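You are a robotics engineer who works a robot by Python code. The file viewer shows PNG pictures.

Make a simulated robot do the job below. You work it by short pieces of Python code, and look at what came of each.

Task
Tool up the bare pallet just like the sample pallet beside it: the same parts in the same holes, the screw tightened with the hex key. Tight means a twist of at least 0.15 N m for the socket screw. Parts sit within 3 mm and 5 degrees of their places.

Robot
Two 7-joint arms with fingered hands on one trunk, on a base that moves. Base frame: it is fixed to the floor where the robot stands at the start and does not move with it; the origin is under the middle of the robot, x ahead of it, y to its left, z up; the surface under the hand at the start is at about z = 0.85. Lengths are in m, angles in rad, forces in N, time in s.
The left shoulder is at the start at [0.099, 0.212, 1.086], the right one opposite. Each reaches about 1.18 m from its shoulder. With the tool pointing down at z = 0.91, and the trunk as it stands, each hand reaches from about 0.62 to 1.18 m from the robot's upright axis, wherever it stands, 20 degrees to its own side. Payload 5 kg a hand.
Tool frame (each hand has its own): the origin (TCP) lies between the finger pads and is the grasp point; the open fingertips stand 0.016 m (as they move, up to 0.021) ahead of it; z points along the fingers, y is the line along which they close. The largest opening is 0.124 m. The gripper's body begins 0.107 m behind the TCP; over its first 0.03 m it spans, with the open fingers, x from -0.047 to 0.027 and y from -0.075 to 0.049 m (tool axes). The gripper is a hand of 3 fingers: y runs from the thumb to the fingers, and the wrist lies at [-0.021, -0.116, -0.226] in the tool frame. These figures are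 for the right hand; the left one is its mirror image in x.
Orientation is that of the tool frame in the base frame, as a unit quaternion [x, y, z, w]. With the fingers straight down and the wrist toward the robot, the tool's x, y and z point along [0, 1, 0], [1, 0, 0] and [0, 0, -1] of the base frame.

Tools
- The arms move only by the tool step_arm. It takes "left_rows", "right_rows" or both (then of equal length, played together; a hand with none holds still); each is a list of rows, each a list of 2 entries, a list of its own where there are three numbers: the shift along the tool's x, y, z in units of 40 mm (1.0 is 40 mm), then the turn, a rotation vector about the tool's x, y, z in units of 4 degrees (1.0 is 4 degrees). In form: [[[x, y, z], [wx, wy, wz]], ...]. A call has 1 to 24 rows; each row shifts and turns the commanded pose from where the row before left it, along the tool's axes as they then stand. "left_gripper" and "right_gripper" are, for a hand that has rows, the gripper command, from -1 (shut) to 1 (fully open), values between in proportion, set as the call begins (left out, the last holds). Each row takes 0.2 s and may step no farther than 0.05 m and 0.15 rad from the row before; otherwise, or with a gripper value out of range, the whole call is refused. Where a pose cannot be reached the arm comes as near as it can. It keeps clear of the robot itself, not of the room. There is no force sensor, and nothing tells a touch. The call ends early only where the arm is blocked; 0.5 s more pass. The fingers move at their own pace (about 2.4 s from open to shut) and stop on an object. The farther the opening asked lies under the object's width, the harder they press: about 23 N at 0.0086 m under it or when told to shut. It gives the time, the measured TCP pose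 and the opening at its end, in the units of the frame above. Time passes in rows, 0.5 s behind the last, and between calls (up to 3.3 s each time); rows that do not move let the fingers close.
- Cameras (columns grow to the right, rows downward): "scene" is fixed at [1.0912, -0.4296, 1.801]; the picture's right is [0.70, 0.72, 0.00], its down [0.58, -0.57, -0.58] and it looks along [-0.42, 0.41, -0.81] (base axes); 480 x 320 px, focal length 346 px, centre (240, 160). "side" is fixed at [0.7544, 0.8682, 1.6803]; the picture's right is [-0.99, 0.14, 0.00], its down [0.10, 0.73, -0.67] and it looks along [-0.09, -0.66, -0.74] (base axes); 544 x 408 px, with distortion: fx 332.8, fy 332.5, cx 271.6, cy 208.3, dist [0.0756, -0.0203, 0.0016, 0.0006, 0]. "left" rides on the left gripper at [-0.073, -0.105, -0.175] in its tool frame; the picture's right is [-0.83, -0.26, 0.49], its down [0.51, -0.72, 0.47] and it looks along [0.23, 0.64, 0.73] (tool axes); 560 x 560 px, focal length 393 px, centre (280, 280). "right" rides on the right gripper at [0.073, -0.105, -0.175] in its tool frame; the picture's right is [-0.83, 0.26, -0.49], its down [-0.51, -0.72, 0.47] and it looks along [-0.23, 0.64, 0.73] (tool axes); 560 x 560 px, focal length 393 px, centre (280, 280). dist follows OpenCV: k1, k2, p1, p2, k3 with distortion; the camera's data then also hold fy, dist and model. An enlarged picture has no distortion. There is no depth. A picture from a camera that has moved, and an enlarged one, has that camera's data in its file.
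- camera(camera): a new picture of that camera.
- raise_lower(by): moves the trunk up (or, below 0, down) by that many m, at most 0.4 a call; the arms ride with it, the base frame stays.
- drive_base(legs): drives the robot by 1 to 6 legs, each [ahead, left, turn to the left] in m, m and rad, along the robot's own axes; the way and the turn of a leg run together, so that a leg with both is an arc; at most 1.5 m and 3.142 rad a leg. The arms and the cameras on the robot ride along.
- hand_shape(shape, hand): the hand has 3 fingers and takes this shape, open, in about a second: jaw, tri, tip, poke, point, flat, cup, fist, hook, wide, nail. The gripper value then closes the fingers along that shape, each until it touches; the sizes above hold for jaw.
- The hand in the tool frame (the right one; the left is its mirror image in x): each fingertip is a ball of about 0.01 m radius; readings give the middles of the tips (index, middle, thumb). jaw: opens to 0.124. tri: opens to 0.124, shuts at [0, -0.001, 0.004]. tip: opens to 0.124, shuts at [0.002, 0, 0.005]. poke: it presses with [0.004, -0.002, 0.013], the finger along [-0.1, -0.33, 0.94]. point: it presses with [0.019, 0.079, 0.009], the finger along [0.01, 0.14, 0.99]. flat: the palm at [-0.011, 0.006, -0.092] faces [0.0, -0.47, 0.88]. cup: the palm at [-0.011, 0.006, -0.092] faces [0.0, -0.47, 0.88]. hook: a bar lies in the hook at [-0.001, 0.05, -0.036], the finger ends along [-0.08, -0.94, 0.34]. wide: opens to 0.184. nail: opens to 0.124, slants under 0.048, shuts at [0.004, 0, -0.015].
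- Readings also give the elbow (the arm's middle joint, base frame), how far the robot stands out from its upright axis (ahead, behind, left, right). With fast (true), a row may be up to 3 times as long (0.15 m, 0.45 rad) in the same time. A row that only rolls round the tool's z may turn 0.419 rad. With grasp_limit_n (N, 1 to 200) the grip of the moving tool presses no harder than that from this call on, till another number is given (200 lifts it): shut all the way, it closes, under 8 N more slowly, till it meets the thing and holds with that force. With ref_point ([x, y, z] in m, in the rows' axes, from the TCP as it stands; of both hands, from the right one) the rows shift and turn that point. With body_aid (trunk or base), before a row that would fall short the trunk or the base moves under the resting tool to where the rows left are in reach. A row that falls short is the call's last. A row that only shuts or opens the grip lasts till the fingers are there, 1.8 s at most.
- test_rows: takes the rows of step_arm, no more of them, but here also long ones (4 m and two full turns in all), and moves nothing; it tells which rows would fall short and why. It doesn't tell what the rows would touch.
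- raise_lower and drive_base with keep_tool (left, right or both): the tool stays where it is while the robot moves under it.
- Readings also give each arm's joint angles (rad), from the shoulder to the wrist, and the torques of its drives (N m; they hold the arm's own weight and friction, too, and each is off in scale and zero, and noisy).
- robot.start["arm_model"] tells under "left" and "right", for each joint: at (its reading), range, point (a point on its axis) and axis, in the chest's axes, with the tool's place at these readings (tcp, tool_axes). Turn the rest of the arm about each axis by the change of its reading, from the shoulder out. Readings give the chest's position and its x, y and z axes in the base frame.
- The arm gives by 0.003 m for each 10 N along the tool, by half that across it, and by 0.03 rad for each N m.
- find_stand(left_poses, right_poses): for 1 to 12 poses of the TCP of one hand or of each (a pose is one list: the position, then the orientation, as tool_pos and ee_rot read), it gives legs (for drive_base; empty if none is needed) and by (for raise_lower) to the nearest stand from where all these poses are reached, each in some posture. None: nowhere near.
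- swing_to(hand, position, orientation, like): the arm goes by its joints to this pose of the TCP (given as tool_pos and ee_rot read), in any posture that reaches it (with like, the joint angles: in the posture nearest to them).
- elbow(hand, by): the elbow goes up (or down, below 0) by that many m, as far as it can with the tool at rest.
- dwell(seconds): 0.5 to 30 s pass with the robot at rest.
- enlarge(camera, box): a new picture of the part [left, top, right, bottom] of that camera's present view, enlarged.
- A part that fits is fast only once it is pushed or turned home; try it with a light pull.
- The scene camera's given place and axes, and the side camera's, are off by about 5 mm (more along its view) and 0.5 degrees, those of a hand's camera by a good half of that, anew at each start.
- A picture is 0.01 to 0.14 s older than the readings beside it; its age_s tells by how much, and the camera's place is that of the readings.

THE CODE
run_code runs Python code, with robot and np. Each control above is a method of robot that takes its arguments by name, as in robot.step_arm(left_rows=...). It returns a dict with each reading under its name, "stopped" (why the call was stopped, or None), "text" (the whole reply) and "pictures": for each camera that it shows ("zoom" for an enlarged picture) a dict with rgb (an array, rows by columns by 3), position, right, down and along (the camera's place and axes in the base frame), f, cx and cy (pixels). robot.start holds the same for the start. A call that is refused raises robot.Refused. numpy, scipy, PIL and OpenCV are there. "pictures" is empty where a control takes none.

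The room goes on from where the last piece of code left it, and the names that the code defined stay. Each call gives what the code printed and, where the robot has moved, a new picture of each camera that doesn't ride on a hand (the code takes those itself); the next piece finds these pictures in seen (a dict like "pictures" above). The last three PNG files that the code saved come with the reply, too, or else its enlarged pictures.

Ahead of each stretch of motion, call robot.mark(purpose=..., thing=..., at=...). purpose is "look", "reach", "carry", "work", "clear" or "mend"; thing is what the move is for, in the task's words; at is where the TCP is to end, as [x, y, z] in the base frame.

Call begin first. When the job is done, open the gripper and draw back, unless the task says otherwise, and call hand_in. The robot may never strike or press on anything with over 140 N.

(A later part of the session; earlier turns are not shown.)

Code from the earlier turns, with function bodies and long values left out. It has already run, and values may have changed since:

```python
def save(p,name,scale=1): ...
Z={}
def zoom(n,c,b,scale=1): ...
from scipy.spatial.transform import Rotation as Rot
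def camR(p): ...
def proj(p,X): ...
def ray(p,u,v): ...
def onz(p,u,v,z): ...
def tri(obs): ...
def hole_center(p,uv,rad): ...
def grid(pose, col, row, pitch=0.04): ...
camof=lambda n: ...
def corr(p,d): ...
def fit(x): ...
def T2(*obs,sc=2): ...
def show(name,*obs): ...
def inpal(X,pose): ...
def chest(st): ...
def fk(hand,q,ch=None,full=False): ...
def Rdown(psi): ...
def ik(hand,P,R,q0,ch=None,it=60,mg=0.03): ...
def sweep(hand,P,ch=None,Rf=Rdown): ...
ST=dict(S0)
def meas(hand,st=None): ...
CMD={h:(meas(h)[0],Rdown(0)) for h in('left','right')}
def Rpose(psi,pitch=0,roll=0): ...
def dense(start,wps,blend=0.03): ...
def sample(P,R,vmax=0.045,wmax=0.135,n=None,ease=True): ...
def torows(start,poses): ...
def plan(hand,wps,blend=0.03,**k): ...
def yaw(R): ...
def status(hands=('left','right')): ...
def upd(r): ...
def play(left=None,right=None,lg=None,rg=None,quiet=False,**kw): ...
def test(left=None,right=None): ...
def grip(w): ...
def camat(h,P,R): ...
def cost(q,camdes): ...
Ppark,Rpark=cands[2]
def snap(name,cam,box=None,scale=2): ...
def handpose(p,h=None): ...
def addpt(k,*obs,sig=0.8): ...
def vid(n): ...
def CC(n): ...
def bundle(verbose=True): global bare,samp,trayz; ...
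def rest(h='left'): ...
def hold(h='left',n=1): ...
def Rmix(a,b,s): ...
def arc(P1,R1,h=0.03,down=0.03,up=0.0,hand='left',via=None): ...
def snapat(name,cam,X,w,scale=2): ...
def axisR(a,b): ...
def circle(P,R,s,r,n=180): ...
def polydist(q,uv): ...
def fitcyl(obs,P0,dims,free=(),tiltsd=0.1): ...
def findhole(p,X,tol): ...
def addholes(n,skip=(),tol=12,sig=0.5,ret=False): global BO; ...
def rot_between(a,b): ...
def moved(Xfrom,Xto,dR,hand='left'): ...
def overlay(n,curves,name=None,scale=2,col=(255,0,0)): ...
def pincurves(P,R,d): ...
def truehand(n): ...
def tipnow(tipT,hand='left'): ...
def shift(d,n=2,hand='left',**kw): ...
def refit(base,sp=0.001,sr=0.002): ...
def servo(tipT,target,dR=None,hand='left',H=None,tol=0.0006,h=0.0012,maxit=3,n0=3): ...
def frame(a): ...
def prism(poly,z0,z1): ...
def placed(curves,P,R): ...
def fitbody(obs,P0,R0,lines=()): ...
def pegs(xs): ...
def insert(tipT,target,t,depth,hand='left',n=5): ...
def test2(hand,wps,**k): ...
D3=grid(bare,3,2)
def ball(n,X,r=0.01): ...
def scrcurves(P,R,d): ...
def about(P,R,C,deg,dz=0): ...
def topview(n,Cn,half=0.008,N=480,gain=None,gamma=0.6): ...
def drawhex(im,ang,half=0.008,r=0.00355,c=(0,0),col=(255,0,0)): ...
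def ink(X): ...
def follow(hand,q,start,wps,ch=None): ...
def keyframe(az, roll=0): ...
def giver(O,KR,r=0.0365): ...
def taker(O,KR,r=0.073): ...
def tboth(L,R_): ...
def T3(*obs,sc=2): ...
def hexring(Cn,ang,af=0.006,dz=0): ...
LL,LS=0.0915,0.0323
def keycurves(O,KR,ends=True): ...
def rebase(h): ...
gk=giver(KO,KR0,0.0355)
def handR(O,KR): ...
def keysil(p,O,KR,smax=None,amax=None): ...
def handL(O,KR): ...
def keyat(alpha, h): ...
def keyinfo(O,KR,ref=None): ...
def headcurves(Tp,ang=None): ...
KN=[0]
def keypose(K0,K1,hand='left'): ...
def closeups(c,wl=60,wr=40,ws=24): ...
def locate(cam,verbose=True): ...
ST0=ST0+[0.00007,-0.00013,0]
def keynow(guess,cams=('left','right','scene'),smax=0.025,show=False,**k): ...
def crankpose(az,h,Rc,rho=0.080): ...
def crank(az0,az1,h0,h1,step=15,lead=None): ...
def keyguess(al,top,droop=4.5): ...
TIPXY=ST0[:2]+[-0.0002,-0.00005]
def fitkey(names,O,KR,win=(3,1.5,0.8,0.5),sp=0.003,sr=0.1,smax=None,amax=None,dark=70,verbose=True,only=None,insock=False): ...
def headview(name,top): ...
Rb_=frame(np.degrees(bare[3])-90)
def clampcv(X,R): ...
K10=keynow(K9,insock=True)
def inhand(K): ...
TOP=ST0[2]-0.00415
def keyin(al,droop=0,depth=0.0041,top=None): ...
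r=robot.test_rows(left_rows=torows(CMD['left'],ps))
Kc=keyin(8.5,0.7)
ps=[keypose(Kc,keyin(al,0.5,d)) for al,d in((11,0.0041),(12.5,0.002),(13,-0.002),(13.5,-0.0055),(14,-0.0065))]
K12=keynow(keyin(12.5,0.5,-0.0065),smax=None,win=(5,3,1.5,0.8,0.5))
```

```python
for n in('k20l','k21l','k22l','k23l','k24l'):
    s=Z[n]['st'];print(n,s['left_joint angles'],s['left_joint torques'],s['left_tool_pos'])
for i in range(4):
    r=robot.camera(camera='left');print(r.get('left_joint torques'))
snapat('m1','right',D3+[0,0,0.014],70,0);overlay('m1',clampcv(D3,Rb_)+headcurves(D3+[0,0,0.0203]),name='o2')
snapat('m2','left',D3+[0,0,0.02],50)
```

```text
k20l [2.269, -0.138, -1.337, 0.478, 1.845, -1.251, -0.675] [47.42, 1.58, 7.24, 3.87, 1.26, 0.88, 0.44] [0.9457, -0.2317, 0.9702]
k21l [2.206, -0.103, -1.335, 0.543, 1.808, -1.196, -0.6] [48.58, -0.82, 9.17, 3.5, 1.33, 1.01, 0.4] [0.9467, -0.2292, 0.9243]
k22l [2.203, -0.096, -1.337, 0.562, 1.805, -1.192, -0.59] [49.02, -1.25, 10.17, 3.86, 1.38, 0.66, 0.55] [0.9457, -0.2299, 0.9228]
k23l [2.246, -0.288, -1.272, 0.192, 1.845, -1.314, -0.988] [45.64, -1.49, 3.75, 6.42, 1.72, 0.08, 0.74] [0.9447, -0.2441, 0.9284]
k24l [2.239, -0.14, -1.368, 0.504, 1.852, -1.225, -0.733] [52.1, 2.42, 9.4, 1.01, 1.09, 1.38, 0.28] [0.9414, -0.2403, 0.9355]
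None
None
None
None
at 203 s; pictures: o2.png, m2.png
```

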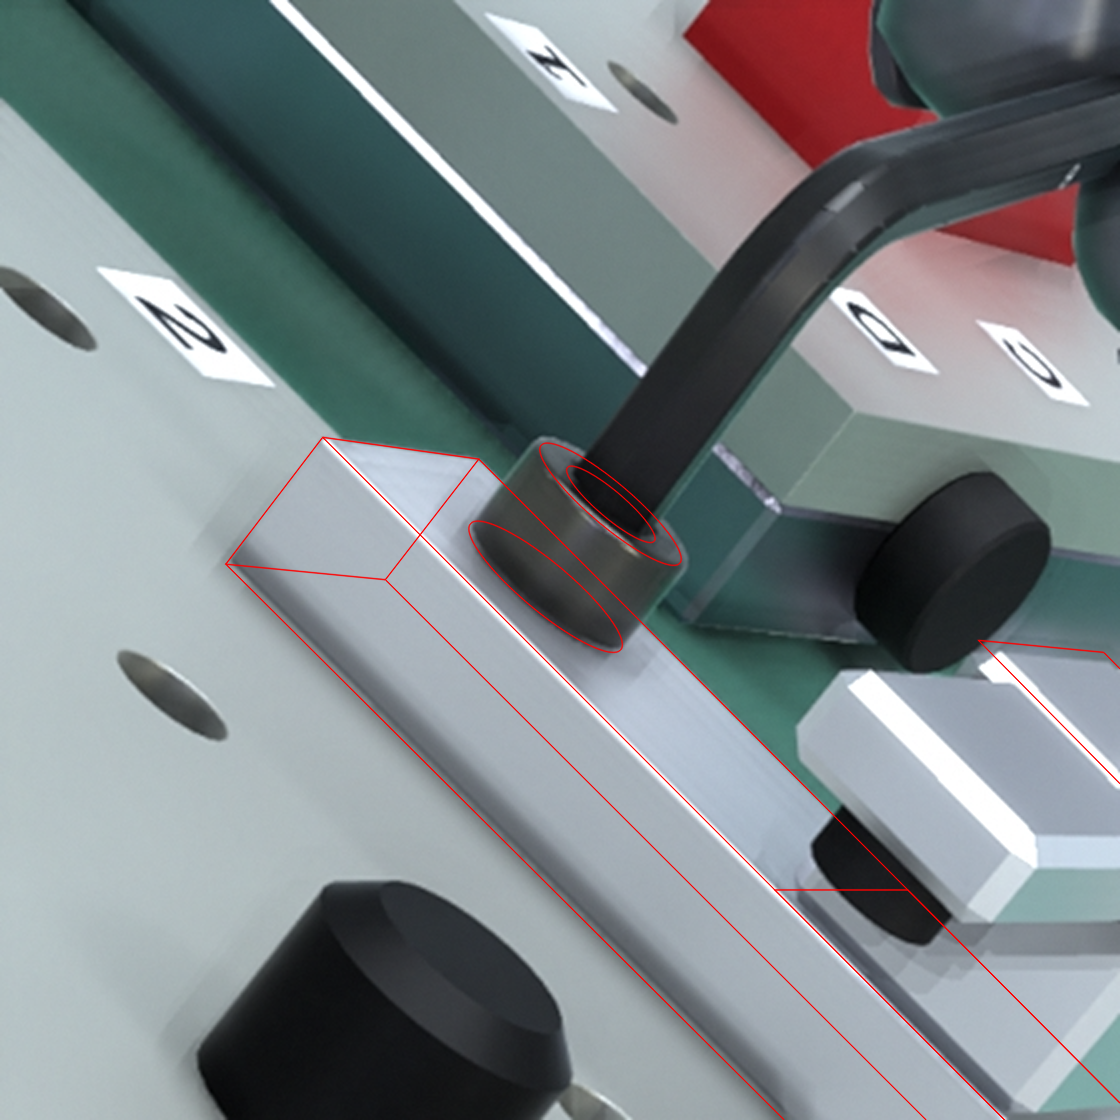

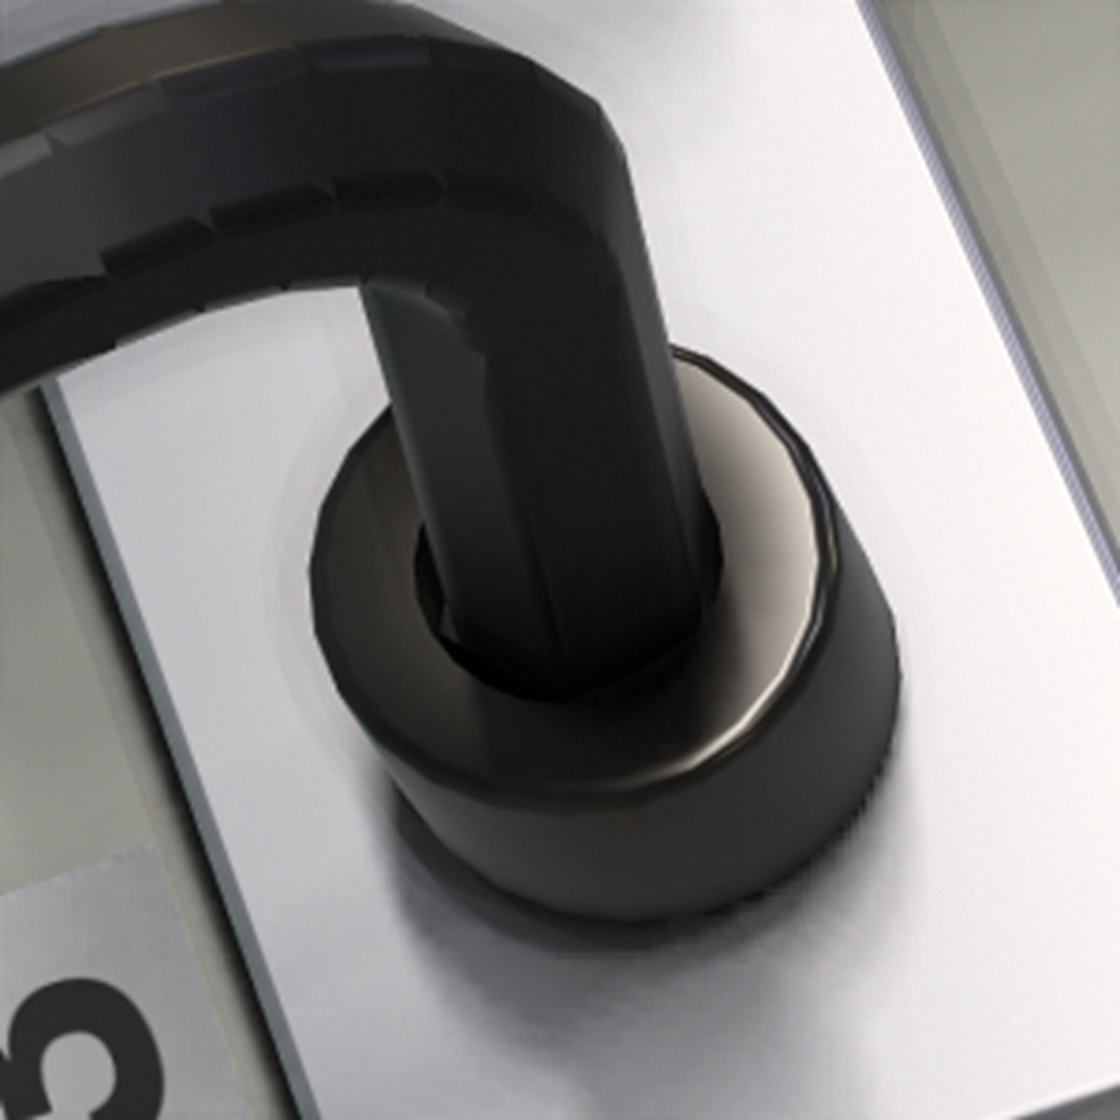

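```python
KinN=(np.array([-0.0715,-0.0022,0.0044]),np.array([[1.,0,0],[0,0,-1],[0,1,0]]))
def handN(O,KR):
    R=KR@KinN[1].T;return O-R@KinN[0],R
ch0=chest(ST);ql=np.array(ST['left_joint angles']);qr=np.array(ST['right_joint angles'])
def arange(dx,dy,dh=0,droop=3):
    Q=frame(dh);c=(Q@ch0[0]+[dx,dy,0],Q@ch0[1]);q0,e=ik('left',*handN(*keyin(30,droop)),ql,c,it=150);res=[]
    for sg in(-1,1):
        q=q0;al=30;qs=q
        while abs(al)<200:
            q2,e=ik('left',*handN(*keyin(al+5*sg,droop)),q,c)
            if e>5e-4 or q2[3]<0.6 or abs(q2[5])>1.93:break
            q=q2;al+=5*sg
        res.append((al,q.round(2).tolist()))
    q,e=ik('right',Ppark,Rpark,qr,c,it=150)
    return res,q.round(2).tolist(),round(e,4)
for d in[(0,0),(0.06,0),(0.1,0),(0.14,0),(0.06,-0.08),(0.1,-0.08),(0.1,-0.15),(0.1,0.05)]:print(d,*arange(*d))
snapat('p0','side',np.array([0.35,-0.1,0.5]),330)
```

```text
(0, 0) [(20, [2.23, -0.08, -1.4, 0.6, 1.83, -1.16, -0.59]), (160, [2.44, -0.22, -1.79, 1.03, 1.44, -1.91, 2.39])] [1.45, 1.96, -1.01, 2.22, -2.06, 0.19, -2.69] 0.0002
(0.06, 0) [(0, [2.21, -0.11, -1.35, 0.63, 1.92, -1.31, -0.86]), (150, [2.45, -0.1, -1.74, 1.34, 1.4, -1.91, 2.42])] [1.5, 2.1, -1.13, 2.32, -2.1, 0.1, -2.66] 0.0002
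(0.1, 0) [(-15, [2.21, -0.15, -1.34, 0.63, 1.97, -1.43, -1.05]), (145, [2.45, -0.06, -1.72, 1.49, 1.39, -1.91, 2.44])] [1.5, 2.21, -1.19, 2.37, -2.14, 0.02, -2.63] 0.0
(0.14, 0) [(-30, [2.2, -0.18, -1.34, 0.66, 2.01, -1.54, -1.21]), (140, [2.45, -0.02, -1.69, 1.62, 1.38, -1.92, 2.45])] [1.49, 2.31, -1.24, 2.42, -2.16, -0.07, -2.63] 0.0001
(0.06, -0.08) [(-10, [2.2, -0.02, -1.34, 0.67, 1.97, -1.43, -1.05]), (145, [2.43, 0.1, -1.7, 1.56, 1.31, -1.9, 2.35])] [1.76, 1.99, -1.25, 2.47, -2.34, 0.38, -2.44] 0.0
(0.1, -0.08) [(-30, [2.2, -0.09, -1.34, 0.64, 2.02, -1.61, -1.3]), (140, [2.43, 0.14, -1.68, 1.69, 1.3, -1.91, 2.36])] [1.98, 2.06, -1.42, 2.48, -2.02, 0.38, -2.79] 0.0145
(0.1, -0.15) [(-55, [2.21, -0.1, -1.36, 0.61, 2.04, -1.87, -1.67]), (135, [2.4, 0.32, -1.66, 1.84, 1.22, -1.88, 2.24])] [2.68, 1.96, -1.91, 2.48, -1.91, 0.71, -2.92] 0.0553
(0.1, 0.05) [(-5, [2.21, -0.18, -1.36, 0.64, 1.92, -1.31, -0.86]), (150, [2.47, -0.2, -1.74, 1.31, 1.46, -1.92, 2.48])] [1.22, 2.29, -1.1, 2.26, -1.98, -0.24, -2.74] 0.0001
at 203 s; pictures: p0.png
```

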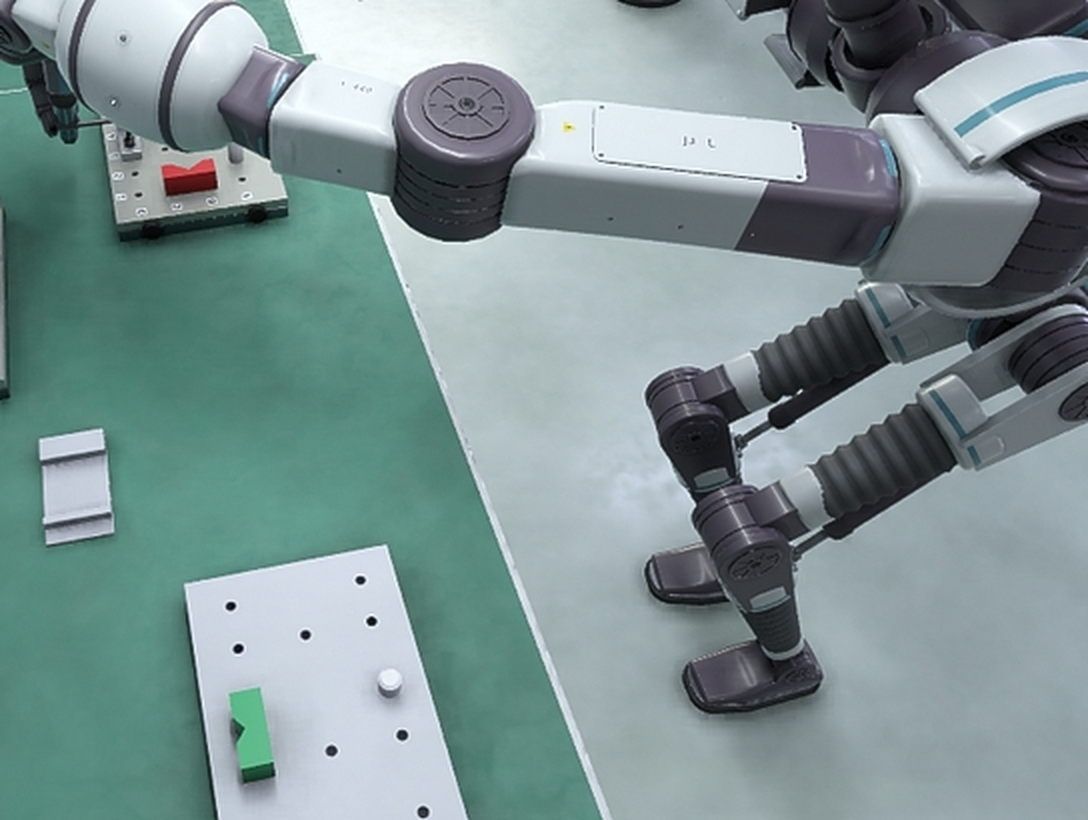

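```python
a=frame(14.3)@[1,0,0]
robot.mark(purpose='mend',thing='hex key',at=(CMD['left'][0]-0.0023*a-[0,0,0.0052]).tolist())
shift(-0.0023*a-[0,0,0.0052],n=3);status(['left']);print(ST['left_joint torques'])
K13=keynow(keyin(14.3,-3,0.002),smax=0.027,win=(5,3,1.5,0.8,0.5));KinL=inhand(K13)
for c in 'lr':overlay('k%d%s'%(KN[0],c),keycurves(*K13),name='o'+c)
```

```text
left [ 0.9417 -0.2381  0.934 ] psi -76.0 err mm [0.1 4.4 0.3] deg [-0.35  0.01  2.  ] grip 0.0024
   tips [[-8.9, 7.8, 5.0], [14.8, 7.0, 4.3], [0.0, -12.9, 2.9]] q [2.234, -0.127, -1.368, 0.531, 1.843, -1.211, -0.717]
[46.29, -2.37, 9.52, 4.47, 2.0, 0.12, 0.73]
[('k25l', 92), ('k25r', 31), ('k25s', 35)] med res mm 0.04 shift [-1.24  0.65 -1.74] rot [-0.95 -2.4   0.04] thin [0.18 0.28 0.09]
tip-screwtop mm [-0.09  0.07 -7.79] alpha 14.45 droop -5.09 lean(tip toward n) -1.52
corner in hand [-71.4  -2.7   9.2] rot [-1.6  6.3 -0.3] hand-cmd [0.6 3.4 0.2]
at 204 s; pictures: scene, side, ol.png, or.png
```

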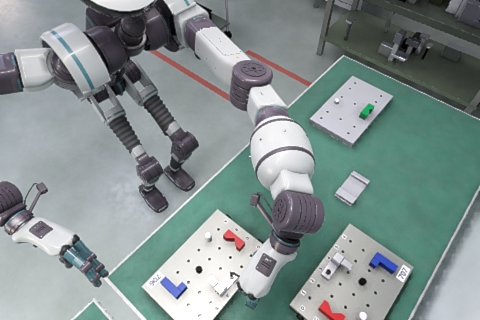

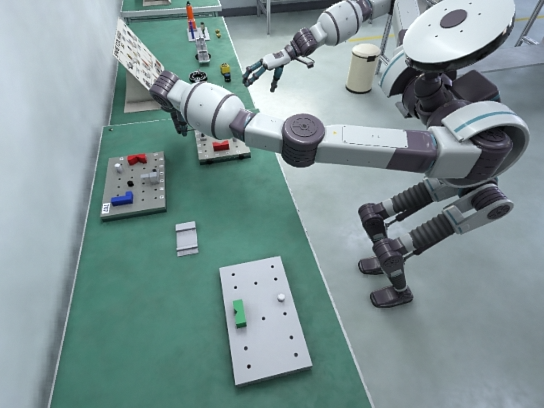

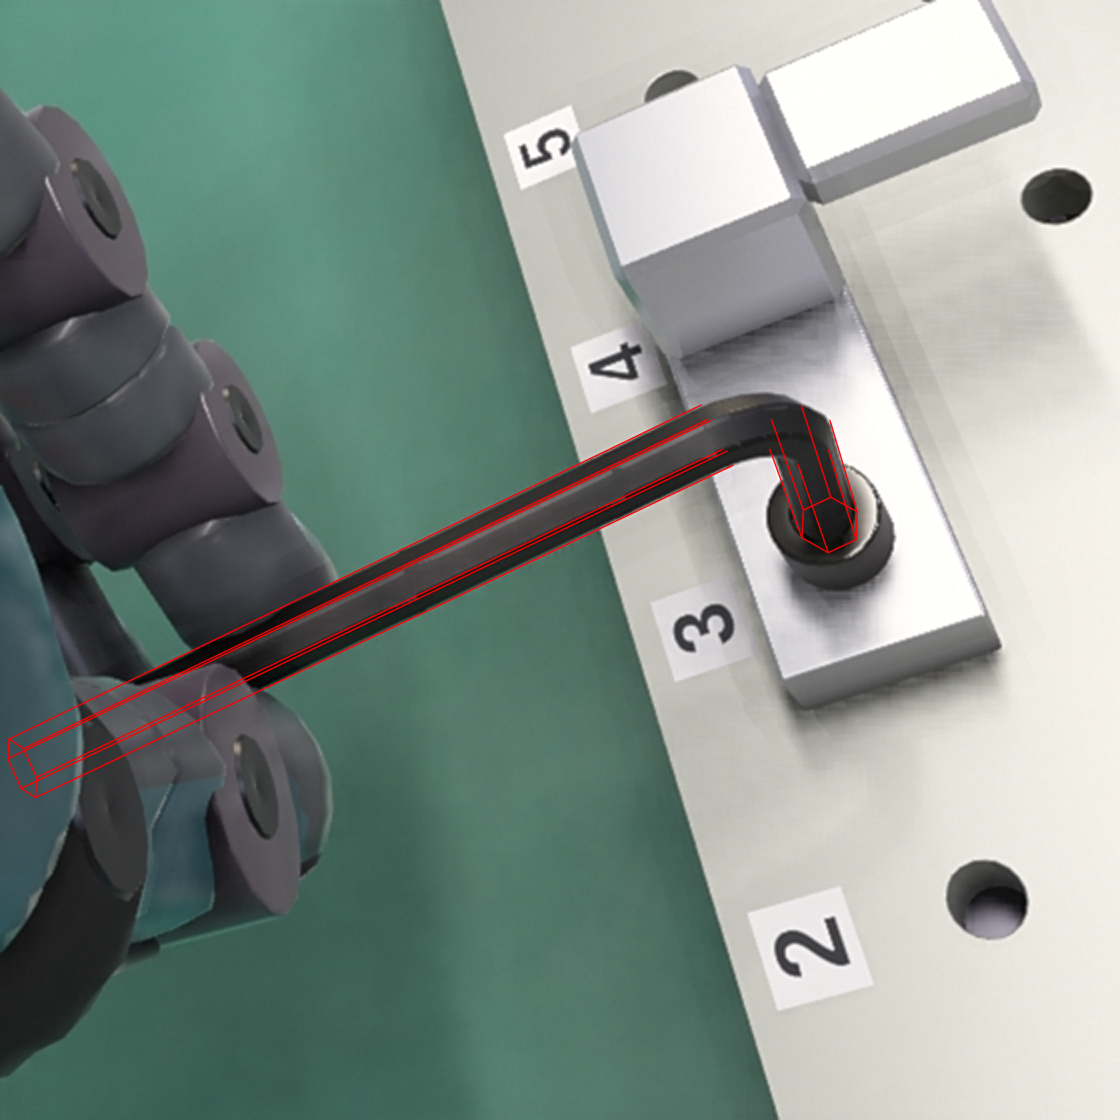

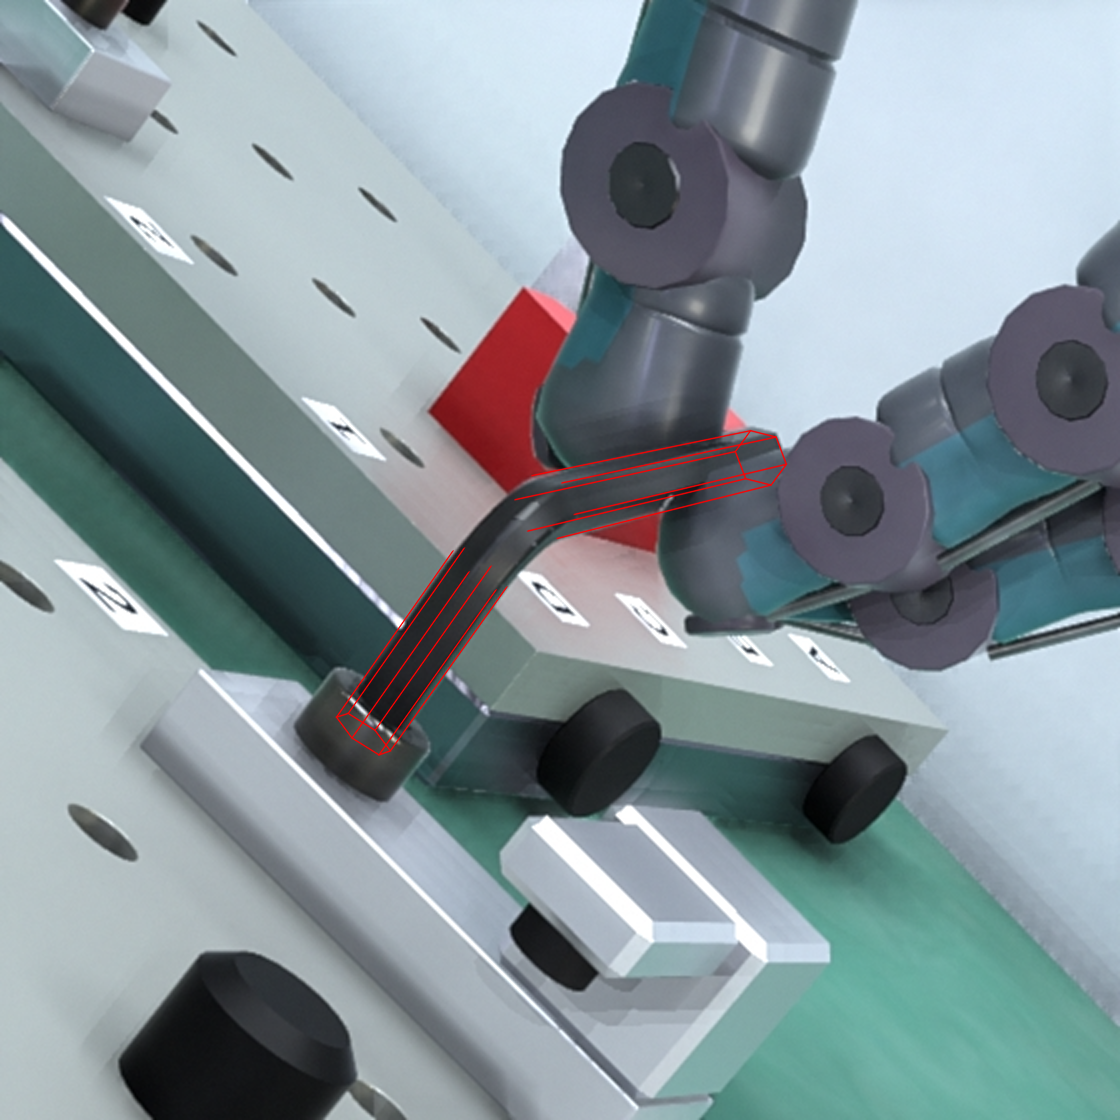

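```python
CMD['left']=(CMD['left'][0]+[0,0.0042,0.0004],frame(2.0)@CMD['left'][1])
def Jt(st,X):
    p,r,pts,axs=fk('left',np.array(st['left_joint angles']),chest(st),True);return np.cross(axs,X-pts),axs
# gravity model from all free readings: tau = scale*(sum of link masses) + zero ; fit wrist joints with hand mass and centre
seen_=set();rows=[]
for n,p in Z.items():
    s=p.get('st')
    if s and 'left_joint torques' in s and 'chest position' in s:
        key=tuple(s['left_joint angles'])+tuple(s['left_joint torques'])
        if key not in seen_:seen_.add(key);rows.append((n,s))
print(len(rows))
def feats(s):
    p,r,pts,axs=fk('left',np.array(s['left_joint angles']),chest(s),True);g=np.array([0,0,-1.]);F=[]
    for j in range(7):
        f=[1,np.cross(axs[j],p-pts[j])@g]+[np.cross(axs[j],r[:,k])@g for k in range(3)]+[np.cross(axs[j],pts[k]-pts[j])@g for k in(3,5) if k>j]
        F.append(f)
    return F
FE=[feats(s) for n,s in rows];GM=[]
for j in range(7):
    A=np.array([f[j] for f in FE]);b=np.array([s['left_joint torques'][j] for n,s in rows]);w=np.ones(len(b))
    for it in range(10):
        c=np.linalg.lstsq(A*w[:,None],b*w,rcond=1e-4)[0];e=b-A@c;sd=1.48*np.median(np.abs(e));w=1/np.sqrt(1+(e/sd/2)**2)
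    GM.append((c,sd))
print([round(g[1],2) for g in GM])
def load(s,X):
    F=feats(s);e=np.array([s['left_joint torques'][j]-np.dot(F[j],GM[j][0]) for j in range(7)]);sd=np.array([g[1] for g in GM]);J,axs=Jt(s,X)
    f=np.linalg.lstsq(J/sd[:,None],e/sd,rcond=None)[0];cov=np.linalg.inv((J/sd[:,None]).T@(J/sd[:,None]))
    return f,np.sqrt(np.diag(cov)),e   # force the hand puts on the world at X
X=np.r_[TIPXY,TOP-0.002];Fk=keyframe(14,90)
for n in('k20l','k21l','k22l','k23l','k24l','k25l'):
    f,sd,e=load(Z[n]['st'],X);print(n,'a,up,n',(np.array([f@Fk[:,0],f[2],f@Fk[:,2]])).round(1),sd.round(1),e.round(2))
```

```text
86
[np.float64(0.74), np.float64(0.62), np.float64(0.62), np.float64(0.8), np.float64(0.13), np.float64(0.11), np.float64(0.1)]
k20l a,up,n [ 0.1 -0.7 -0. ] [0.3 0.4 0.7] [-0.77  0.91 -1.16  0.82 -0.04  0.03 -0.04]
k21l a,up,n [ 0.2 -0.2 -0.4] [0.4 0.5 0.7] [ 0.07 -0.27 -0.26 -0.27  0.07  0.13 -0.09]
k22l a,up,n [-0.8  0.6  0.4] [0.4 0.5 0.7] [ 0.55 -0.66  0.46  0.14  0.13 -0.22  0.06]
k23l a,up,n [-2.9 -1.6 -0.2] [0.4 0.5 0.7] [-1.84 -1.89  0.01  1.07  0.19 -0.56  0.27]
k24l a,up,n [3.3 4.  0.8] [0.4 0.4 0.7] [ 4.07  2.32  0.59 -1.7  -0.21  0.55 -0.19]
k25l a,up,n [-3.9 -1.  -0.1] [0.4 0.5 0.7] [-1.75 -2.33  0.29  1.75  0.72 -0.73  0.26]
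at 204 s; pictures: none, as the robot has not moved
```

```python
def rotabout(PR,X,axis,deg,d=(0,0,0)):
    Q=Rot.from_rotvec(np.array(axis)*np.radians(deg)).as_matrix();return X+Q@(PR[0]-X)+np.array(d),Q@PR[1]
Fk=keyframe(14.4,90);a,n_=Fk[:,0],Fk[:,2];Xt=np.r_[TIPXY,TOP-0.002]
W=rotabout(CMD['left'],Xt,n_,4.2,0.0010*a);W=rotabout(W,Xt,a,1.2)
Kt=rotabout(rotabout(K13,Xt,n_,4.2),Xt,a,1.2);keyinfo(*Kt)
ps=plan('left',[W],n=3)
W2=rotabout(W,W[0],n_,2.5,[0,0,0.006])
r=robot.test_rows(left_rows=torows(CMD['left'],ps+[W2]));print(r['text'].split('\n')[0])
print(ik('left',*W,np.array(ST['left_joint angles']),chest(ST))[0].round(2),ik('left',*W2,np.array(ST['left_joint angles']),chest(ST))[0].round(2))
def showload(al,X=None):
    f,sd,e=load(ST,np.r_[TIPXY,TOP-0.002] if X is None else X);F=keyframe(al,90)
    print('force a,up,n',np.array([f@F[:,0],f[2],f@F[:,2]]).round(1),'res',e.round(2))
if r['text'].startswith('every'):
    play(left=ps);showload(14.4)
    K14=keynow(Kt,smax=0.027,win=(5,3,1.5,0.8,0.5));KinL=inhand(K14)
```

```text
tip-screwtop mm [-0.22  0.07 -7.8 ] alpha 14.43 droop -0.89 lean(tip toward n) -0.31
left hand would fall short: row 4 (row 4: the arm is stretched; short by 0.006 m and 0.035 rad; the last pose is in reach with the trunk moved by -0.1 m; with body_aid the robot looks for a place from which the rows are in reach)
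[ 2.27 -0.33 -1.32  0.08  1.89 -1.34 -0.92] [ 2.27 -0.33 -1.31  0.06  1.91 -1.38 -0.91]
at 204 s; pictures: scene, side
```

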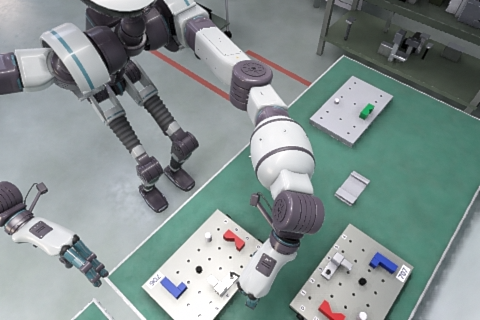

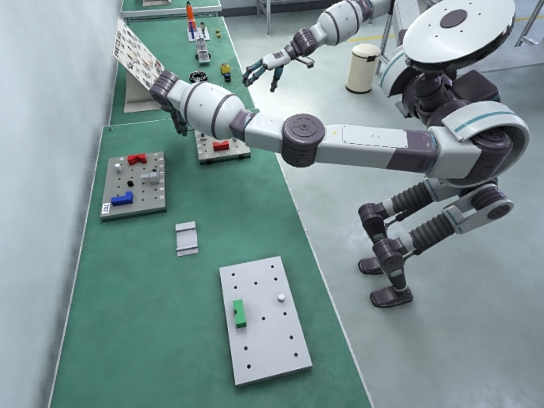

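```python
P,R=CMD['left'];W=(P+0.0042*a+[0,0,-0.0085],R)
robot.mark(purpose='mend',thing='hex key',at=W[0].tolist())
play(left=plan('left',[W],n=3),quiet=True);showload(14.4)
K14=keynow(keyin(14.4,1.5),insock=True,win=(5,3,1.5,0.8,0.5));KinL=inhand(K14)
tip=K14[0]+LS*K14[1][:,1]
if tip[2]<TOP-0.003:
    play(left=hold('left',1),lg=grip(0.034))
    K15=keynow(keyin(14.4,4.5),insock=True,win=(5,3,1.5,0.8,0.5),show=True)
```

```text
force a,up,n [-3.  -1.2 -0.1] res [-0.55 -2.76 -0.77  0.91  0.42 -0.58  0.07]
[('k26l', 84), ('k26r', 52), ('k26s', 27)] med res mm 0.07 shift [ 0.1   2.59 -0.14] rot [-4.57  0.77 -2.19] thin [ 0.11  0.22 -0.39]
tip-screwtop mm [-0.59  0.01 -8.25] alpha 12.03 droop 3.29 lean(tip toward n) -4.27
corner in hand [-70.5  -4.    1.5] rot [-4.2 -1.9  1.9] hand-cmd [-0.4 -0.8 -0.2]
left [ 0.944  -0.2373  0.9233] psi -76.2 err mm [-1.6 -0.1 -2.3] deg [-0.27  0.25 -0.25] grip 0.0331
   tips [[-9.3, 26.5, 4.7], [14.8, 25.9, 4.8], [-0.6, -27.2, 4.3]] q [2.224, -0.138, -1.363, 0.504, 1.841, -1.213, -0.74]
[('k27l', 115), ('k27r', 40), ('k27s', 35)] med res mm 0.03 shift [0.26 0.18 0.  ] rot [-0.18  0.62 -0.57] thin [0.16 0.14 0.09]
tip-screwtop mm [-0.3   0.05 -8.22] alpha 13.83 droop 5.15 lean(tip toward n) -0.03
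at 208 s; pictures: scene, side, ol.png, or.png, os.png
```

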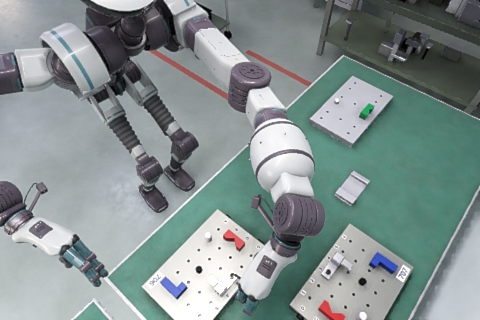

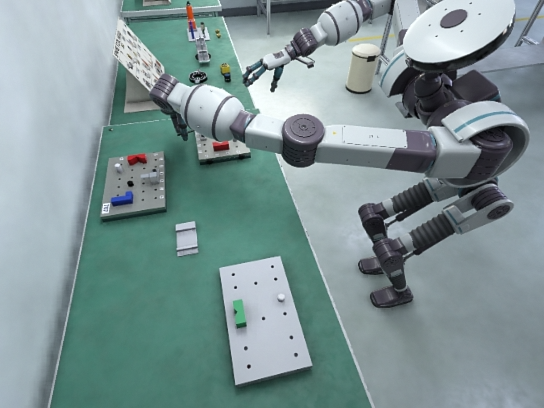

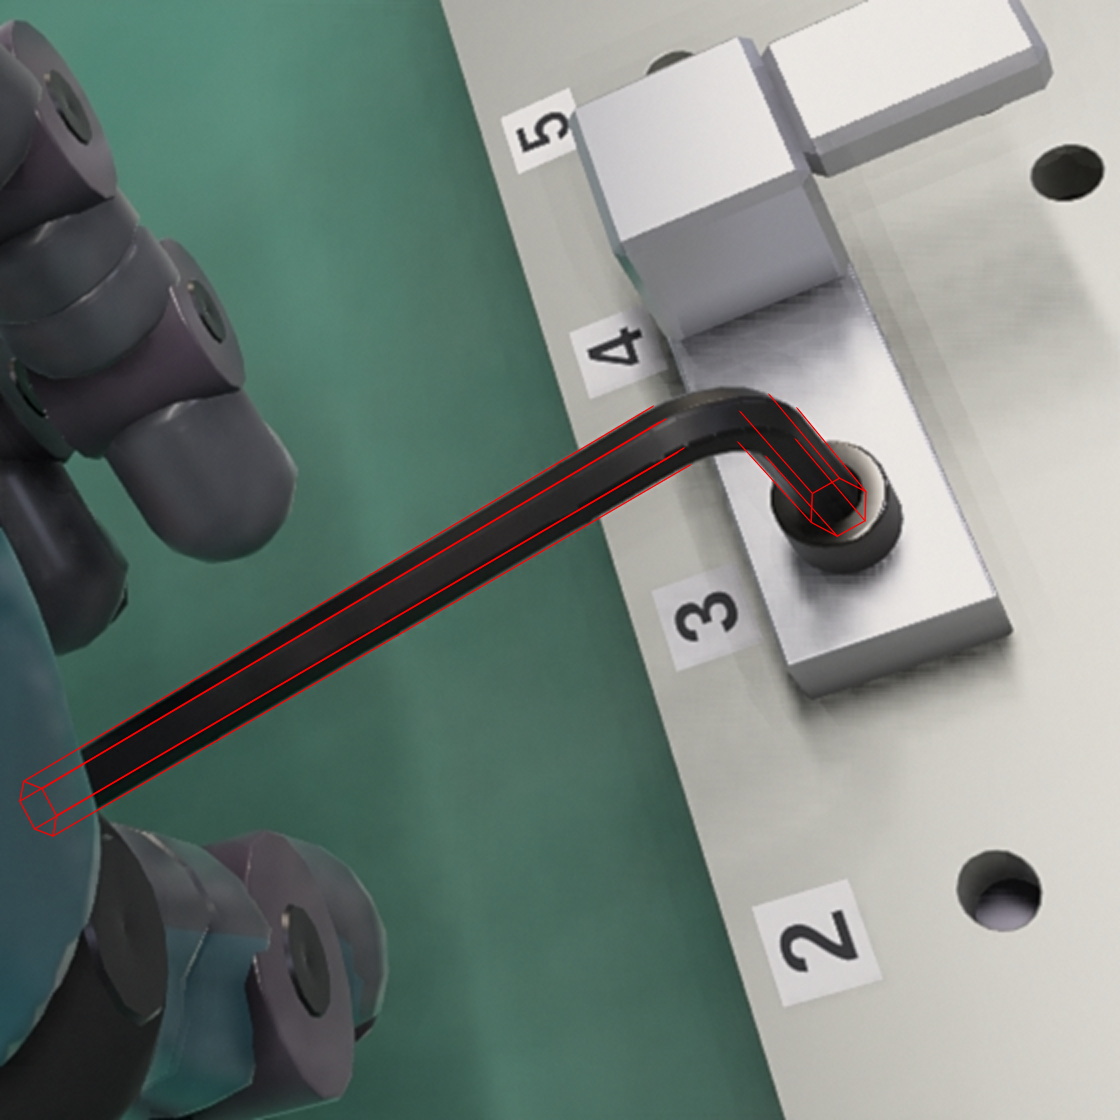

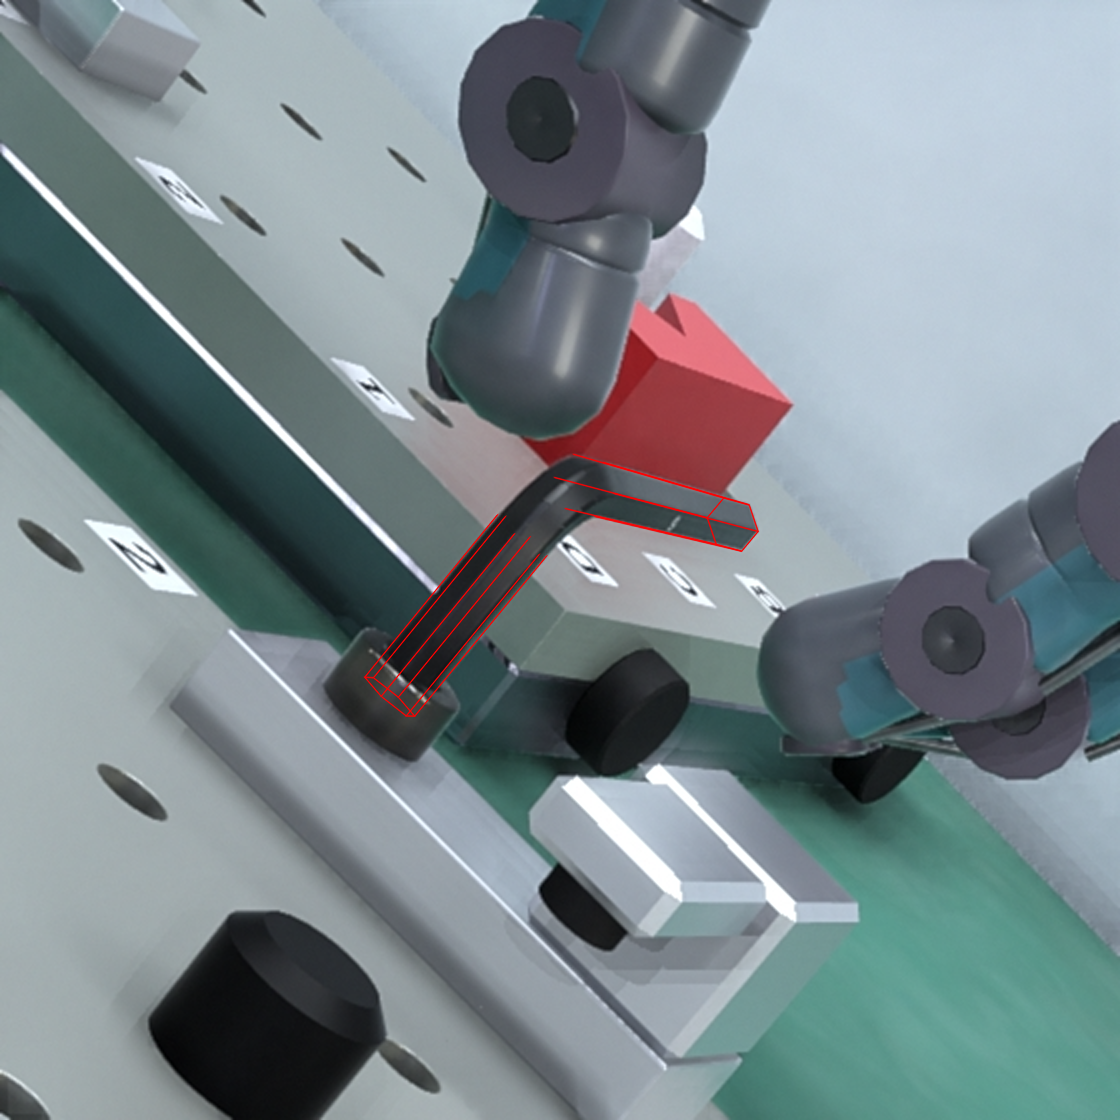

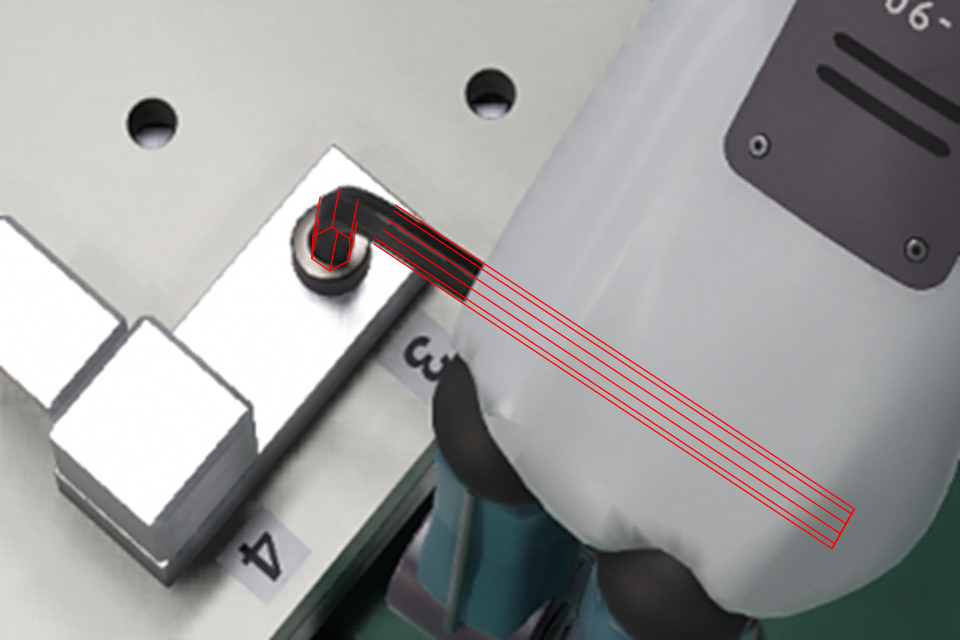

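```python
c=(ch0[0]+[0.14,0,0],ch0[1])
for O in[(0.81,0.08,0.985),(0.87,0.1,0.985)]:
    KRh=keyframe(5.5,70);print(ik('right',*handR(np.array(O),KRh),np.array([1.724,0.367,-0.696,1.388,-1.459,1.515,-0.834]),c,it=150),ik('left',*taker(np.array(O),KRh),np.array([2.046,0.625,-1.11,1.241,2.11,-1.243,-0.934]),c,it=150))
print(ik('right',*gk,np.array([2.019,0.019,-1.25,1.169,-2.402,1.417,-2.166]),c,it=150))
robot.mark(purpose='mend',thing='hex key',at=CMD['left'][0].tolist())
r=robot.drive_base(legs=[[0.14,0,0]],keep_tool='both');upd(r);print(r['text'])
status()
locate('left');locate('right')
K16=keynow(K15,insock=True,show=True)
```

```text
(array([ 1.5682,  0.5072, -0.6689,  1.8477, -1.4694,  1.4418, -0.5751]), np.float64(7.100982037722666e-06)) (array([ 1.9786,  0.8639, -1.1015,  1.7205,  2.0915, -1.0954, -0.7252]), np.float64(1.7006954563993912e-05))
(array([ 1.6368,  0.4249, -0.6973,  1.6602, -1.4831,  1.4571, -0.6627]), np.float64(9.902987384235365e-05)) (array([ 1.9961,  0.7904, -1.0953,  1.5209,  2.1163, -1.1783, -0.836 ]), np.float64(7.918756780362237e-05))
(array([ 1.9658,  0.119 , -1.2698,  1.6126, -2.4291,  1.6497, -1.9257]), np.float64(2.0503582612752662e-05))
time_s: 211.6
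left_tool_pos: [0.945, -0.2394, 0.9243]
left_ee_rot: [0.993, 0.121, -0.013, 0.0]
left_grip_width: 0.0329
left_shape: jaw
left_fingertips: [[-0.0093, 0.0265, 0.0047], [0.0148, 0.0259, 0.0048], [-0.0006, -0.0272, 0.0043]]
left_joint angles: [2.222, 0.169, -1.456, 1.281, 1.724, -1.068, -0.241]
left_joint torques: [44.2, -1.48, 17.76, -0.11, 0.79, 0.97, 0.54]
left_elbow: [0.7176, 0.2546, 1.0992]
right_tool_pos: [0.6193, -0.5144, 0.9417]
right_ee_rot: [0.561, 0.788, 0.135, 0.215]
right_grip_width: 0.1238
right_shape: jaw
right_fingertips: [[0.0087, 0.0711, 0.004], [-0.0155, 0.0702, 0.0053], [-0.0002, -0.0723, 0.002]]
right_joint angles: [1.461, 2.314, -1.216, 2.409, -2.094, -0.087, -2.683]
right_joint torques: [-2.35, 20.73, 13.18, -4.99, 0.17, -1.27, 0.44]
right_elbow: [0.0269, -0.5858, 1.2977]
trunk travel left (down, up): [-0.274, 0.29]
robot x, y, heading: [0.1401, 0.0003, -0.001]
stands out: [0.863, 0.297, 0.339, 0.701]
chest position: [0.2242, -0.0009, 1.0965]
chest axes: [[0.8066, -0.0018, -0.5912], [0.0023, 1.0, 0.0], [0.5912, -0.0014, 0.8066]]
left [ 0.945  -0.2394  0.9243] psi -76.1 err mm [-0.6 -2.2 -1.3] deg [-0.37  0.12 -0.13] grip 0.0329
   tips [[-9.3, 26.5, 4.7], [14.8, 25.9, 4.8], [-0.6, -27.2, 4.3]] q [2.222, 0.169, -1.456, 1.281, 1.724, -1.068, -0.241]
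right [ 0.6193 -0.5144  0.9417] psi 22.0 err mm [ 5.2 -1.9  2. ] deg [-0.28  0.11  0.01] grip 0.1238
   tips [[8.7, 71.1, 4.0], [-15.5, 70.2, 5.3], [-0.2, -72.3, 2.0]] q [1.461, 2.314, -1.216, 2.409, -2.094, -0.087, -2.683]
left 6 holes rms 0.40 [ 1.39  0.2  -0.57 -0.66  0.81 -0.25]
right 10 holes rms 0.29 [-0.12 -0.88 -0.57  0.89 -0.   -0.16]
[('k28l', 113), ('k28r', 17), ('k28s', 36)] med res mm 0.03 shift [-0.02  0.03  0.23] rot [ 0.01 -0.04  0.02] thin [0.16 0.26 0.11]
tip-screwtop mm [-0.29  0.09 -7.99] alpha 13.85 droop 5.10 lean(tip toward n) -0.02
at 212 s; pictures: scene, side, ol.png, or.png, os.png
```

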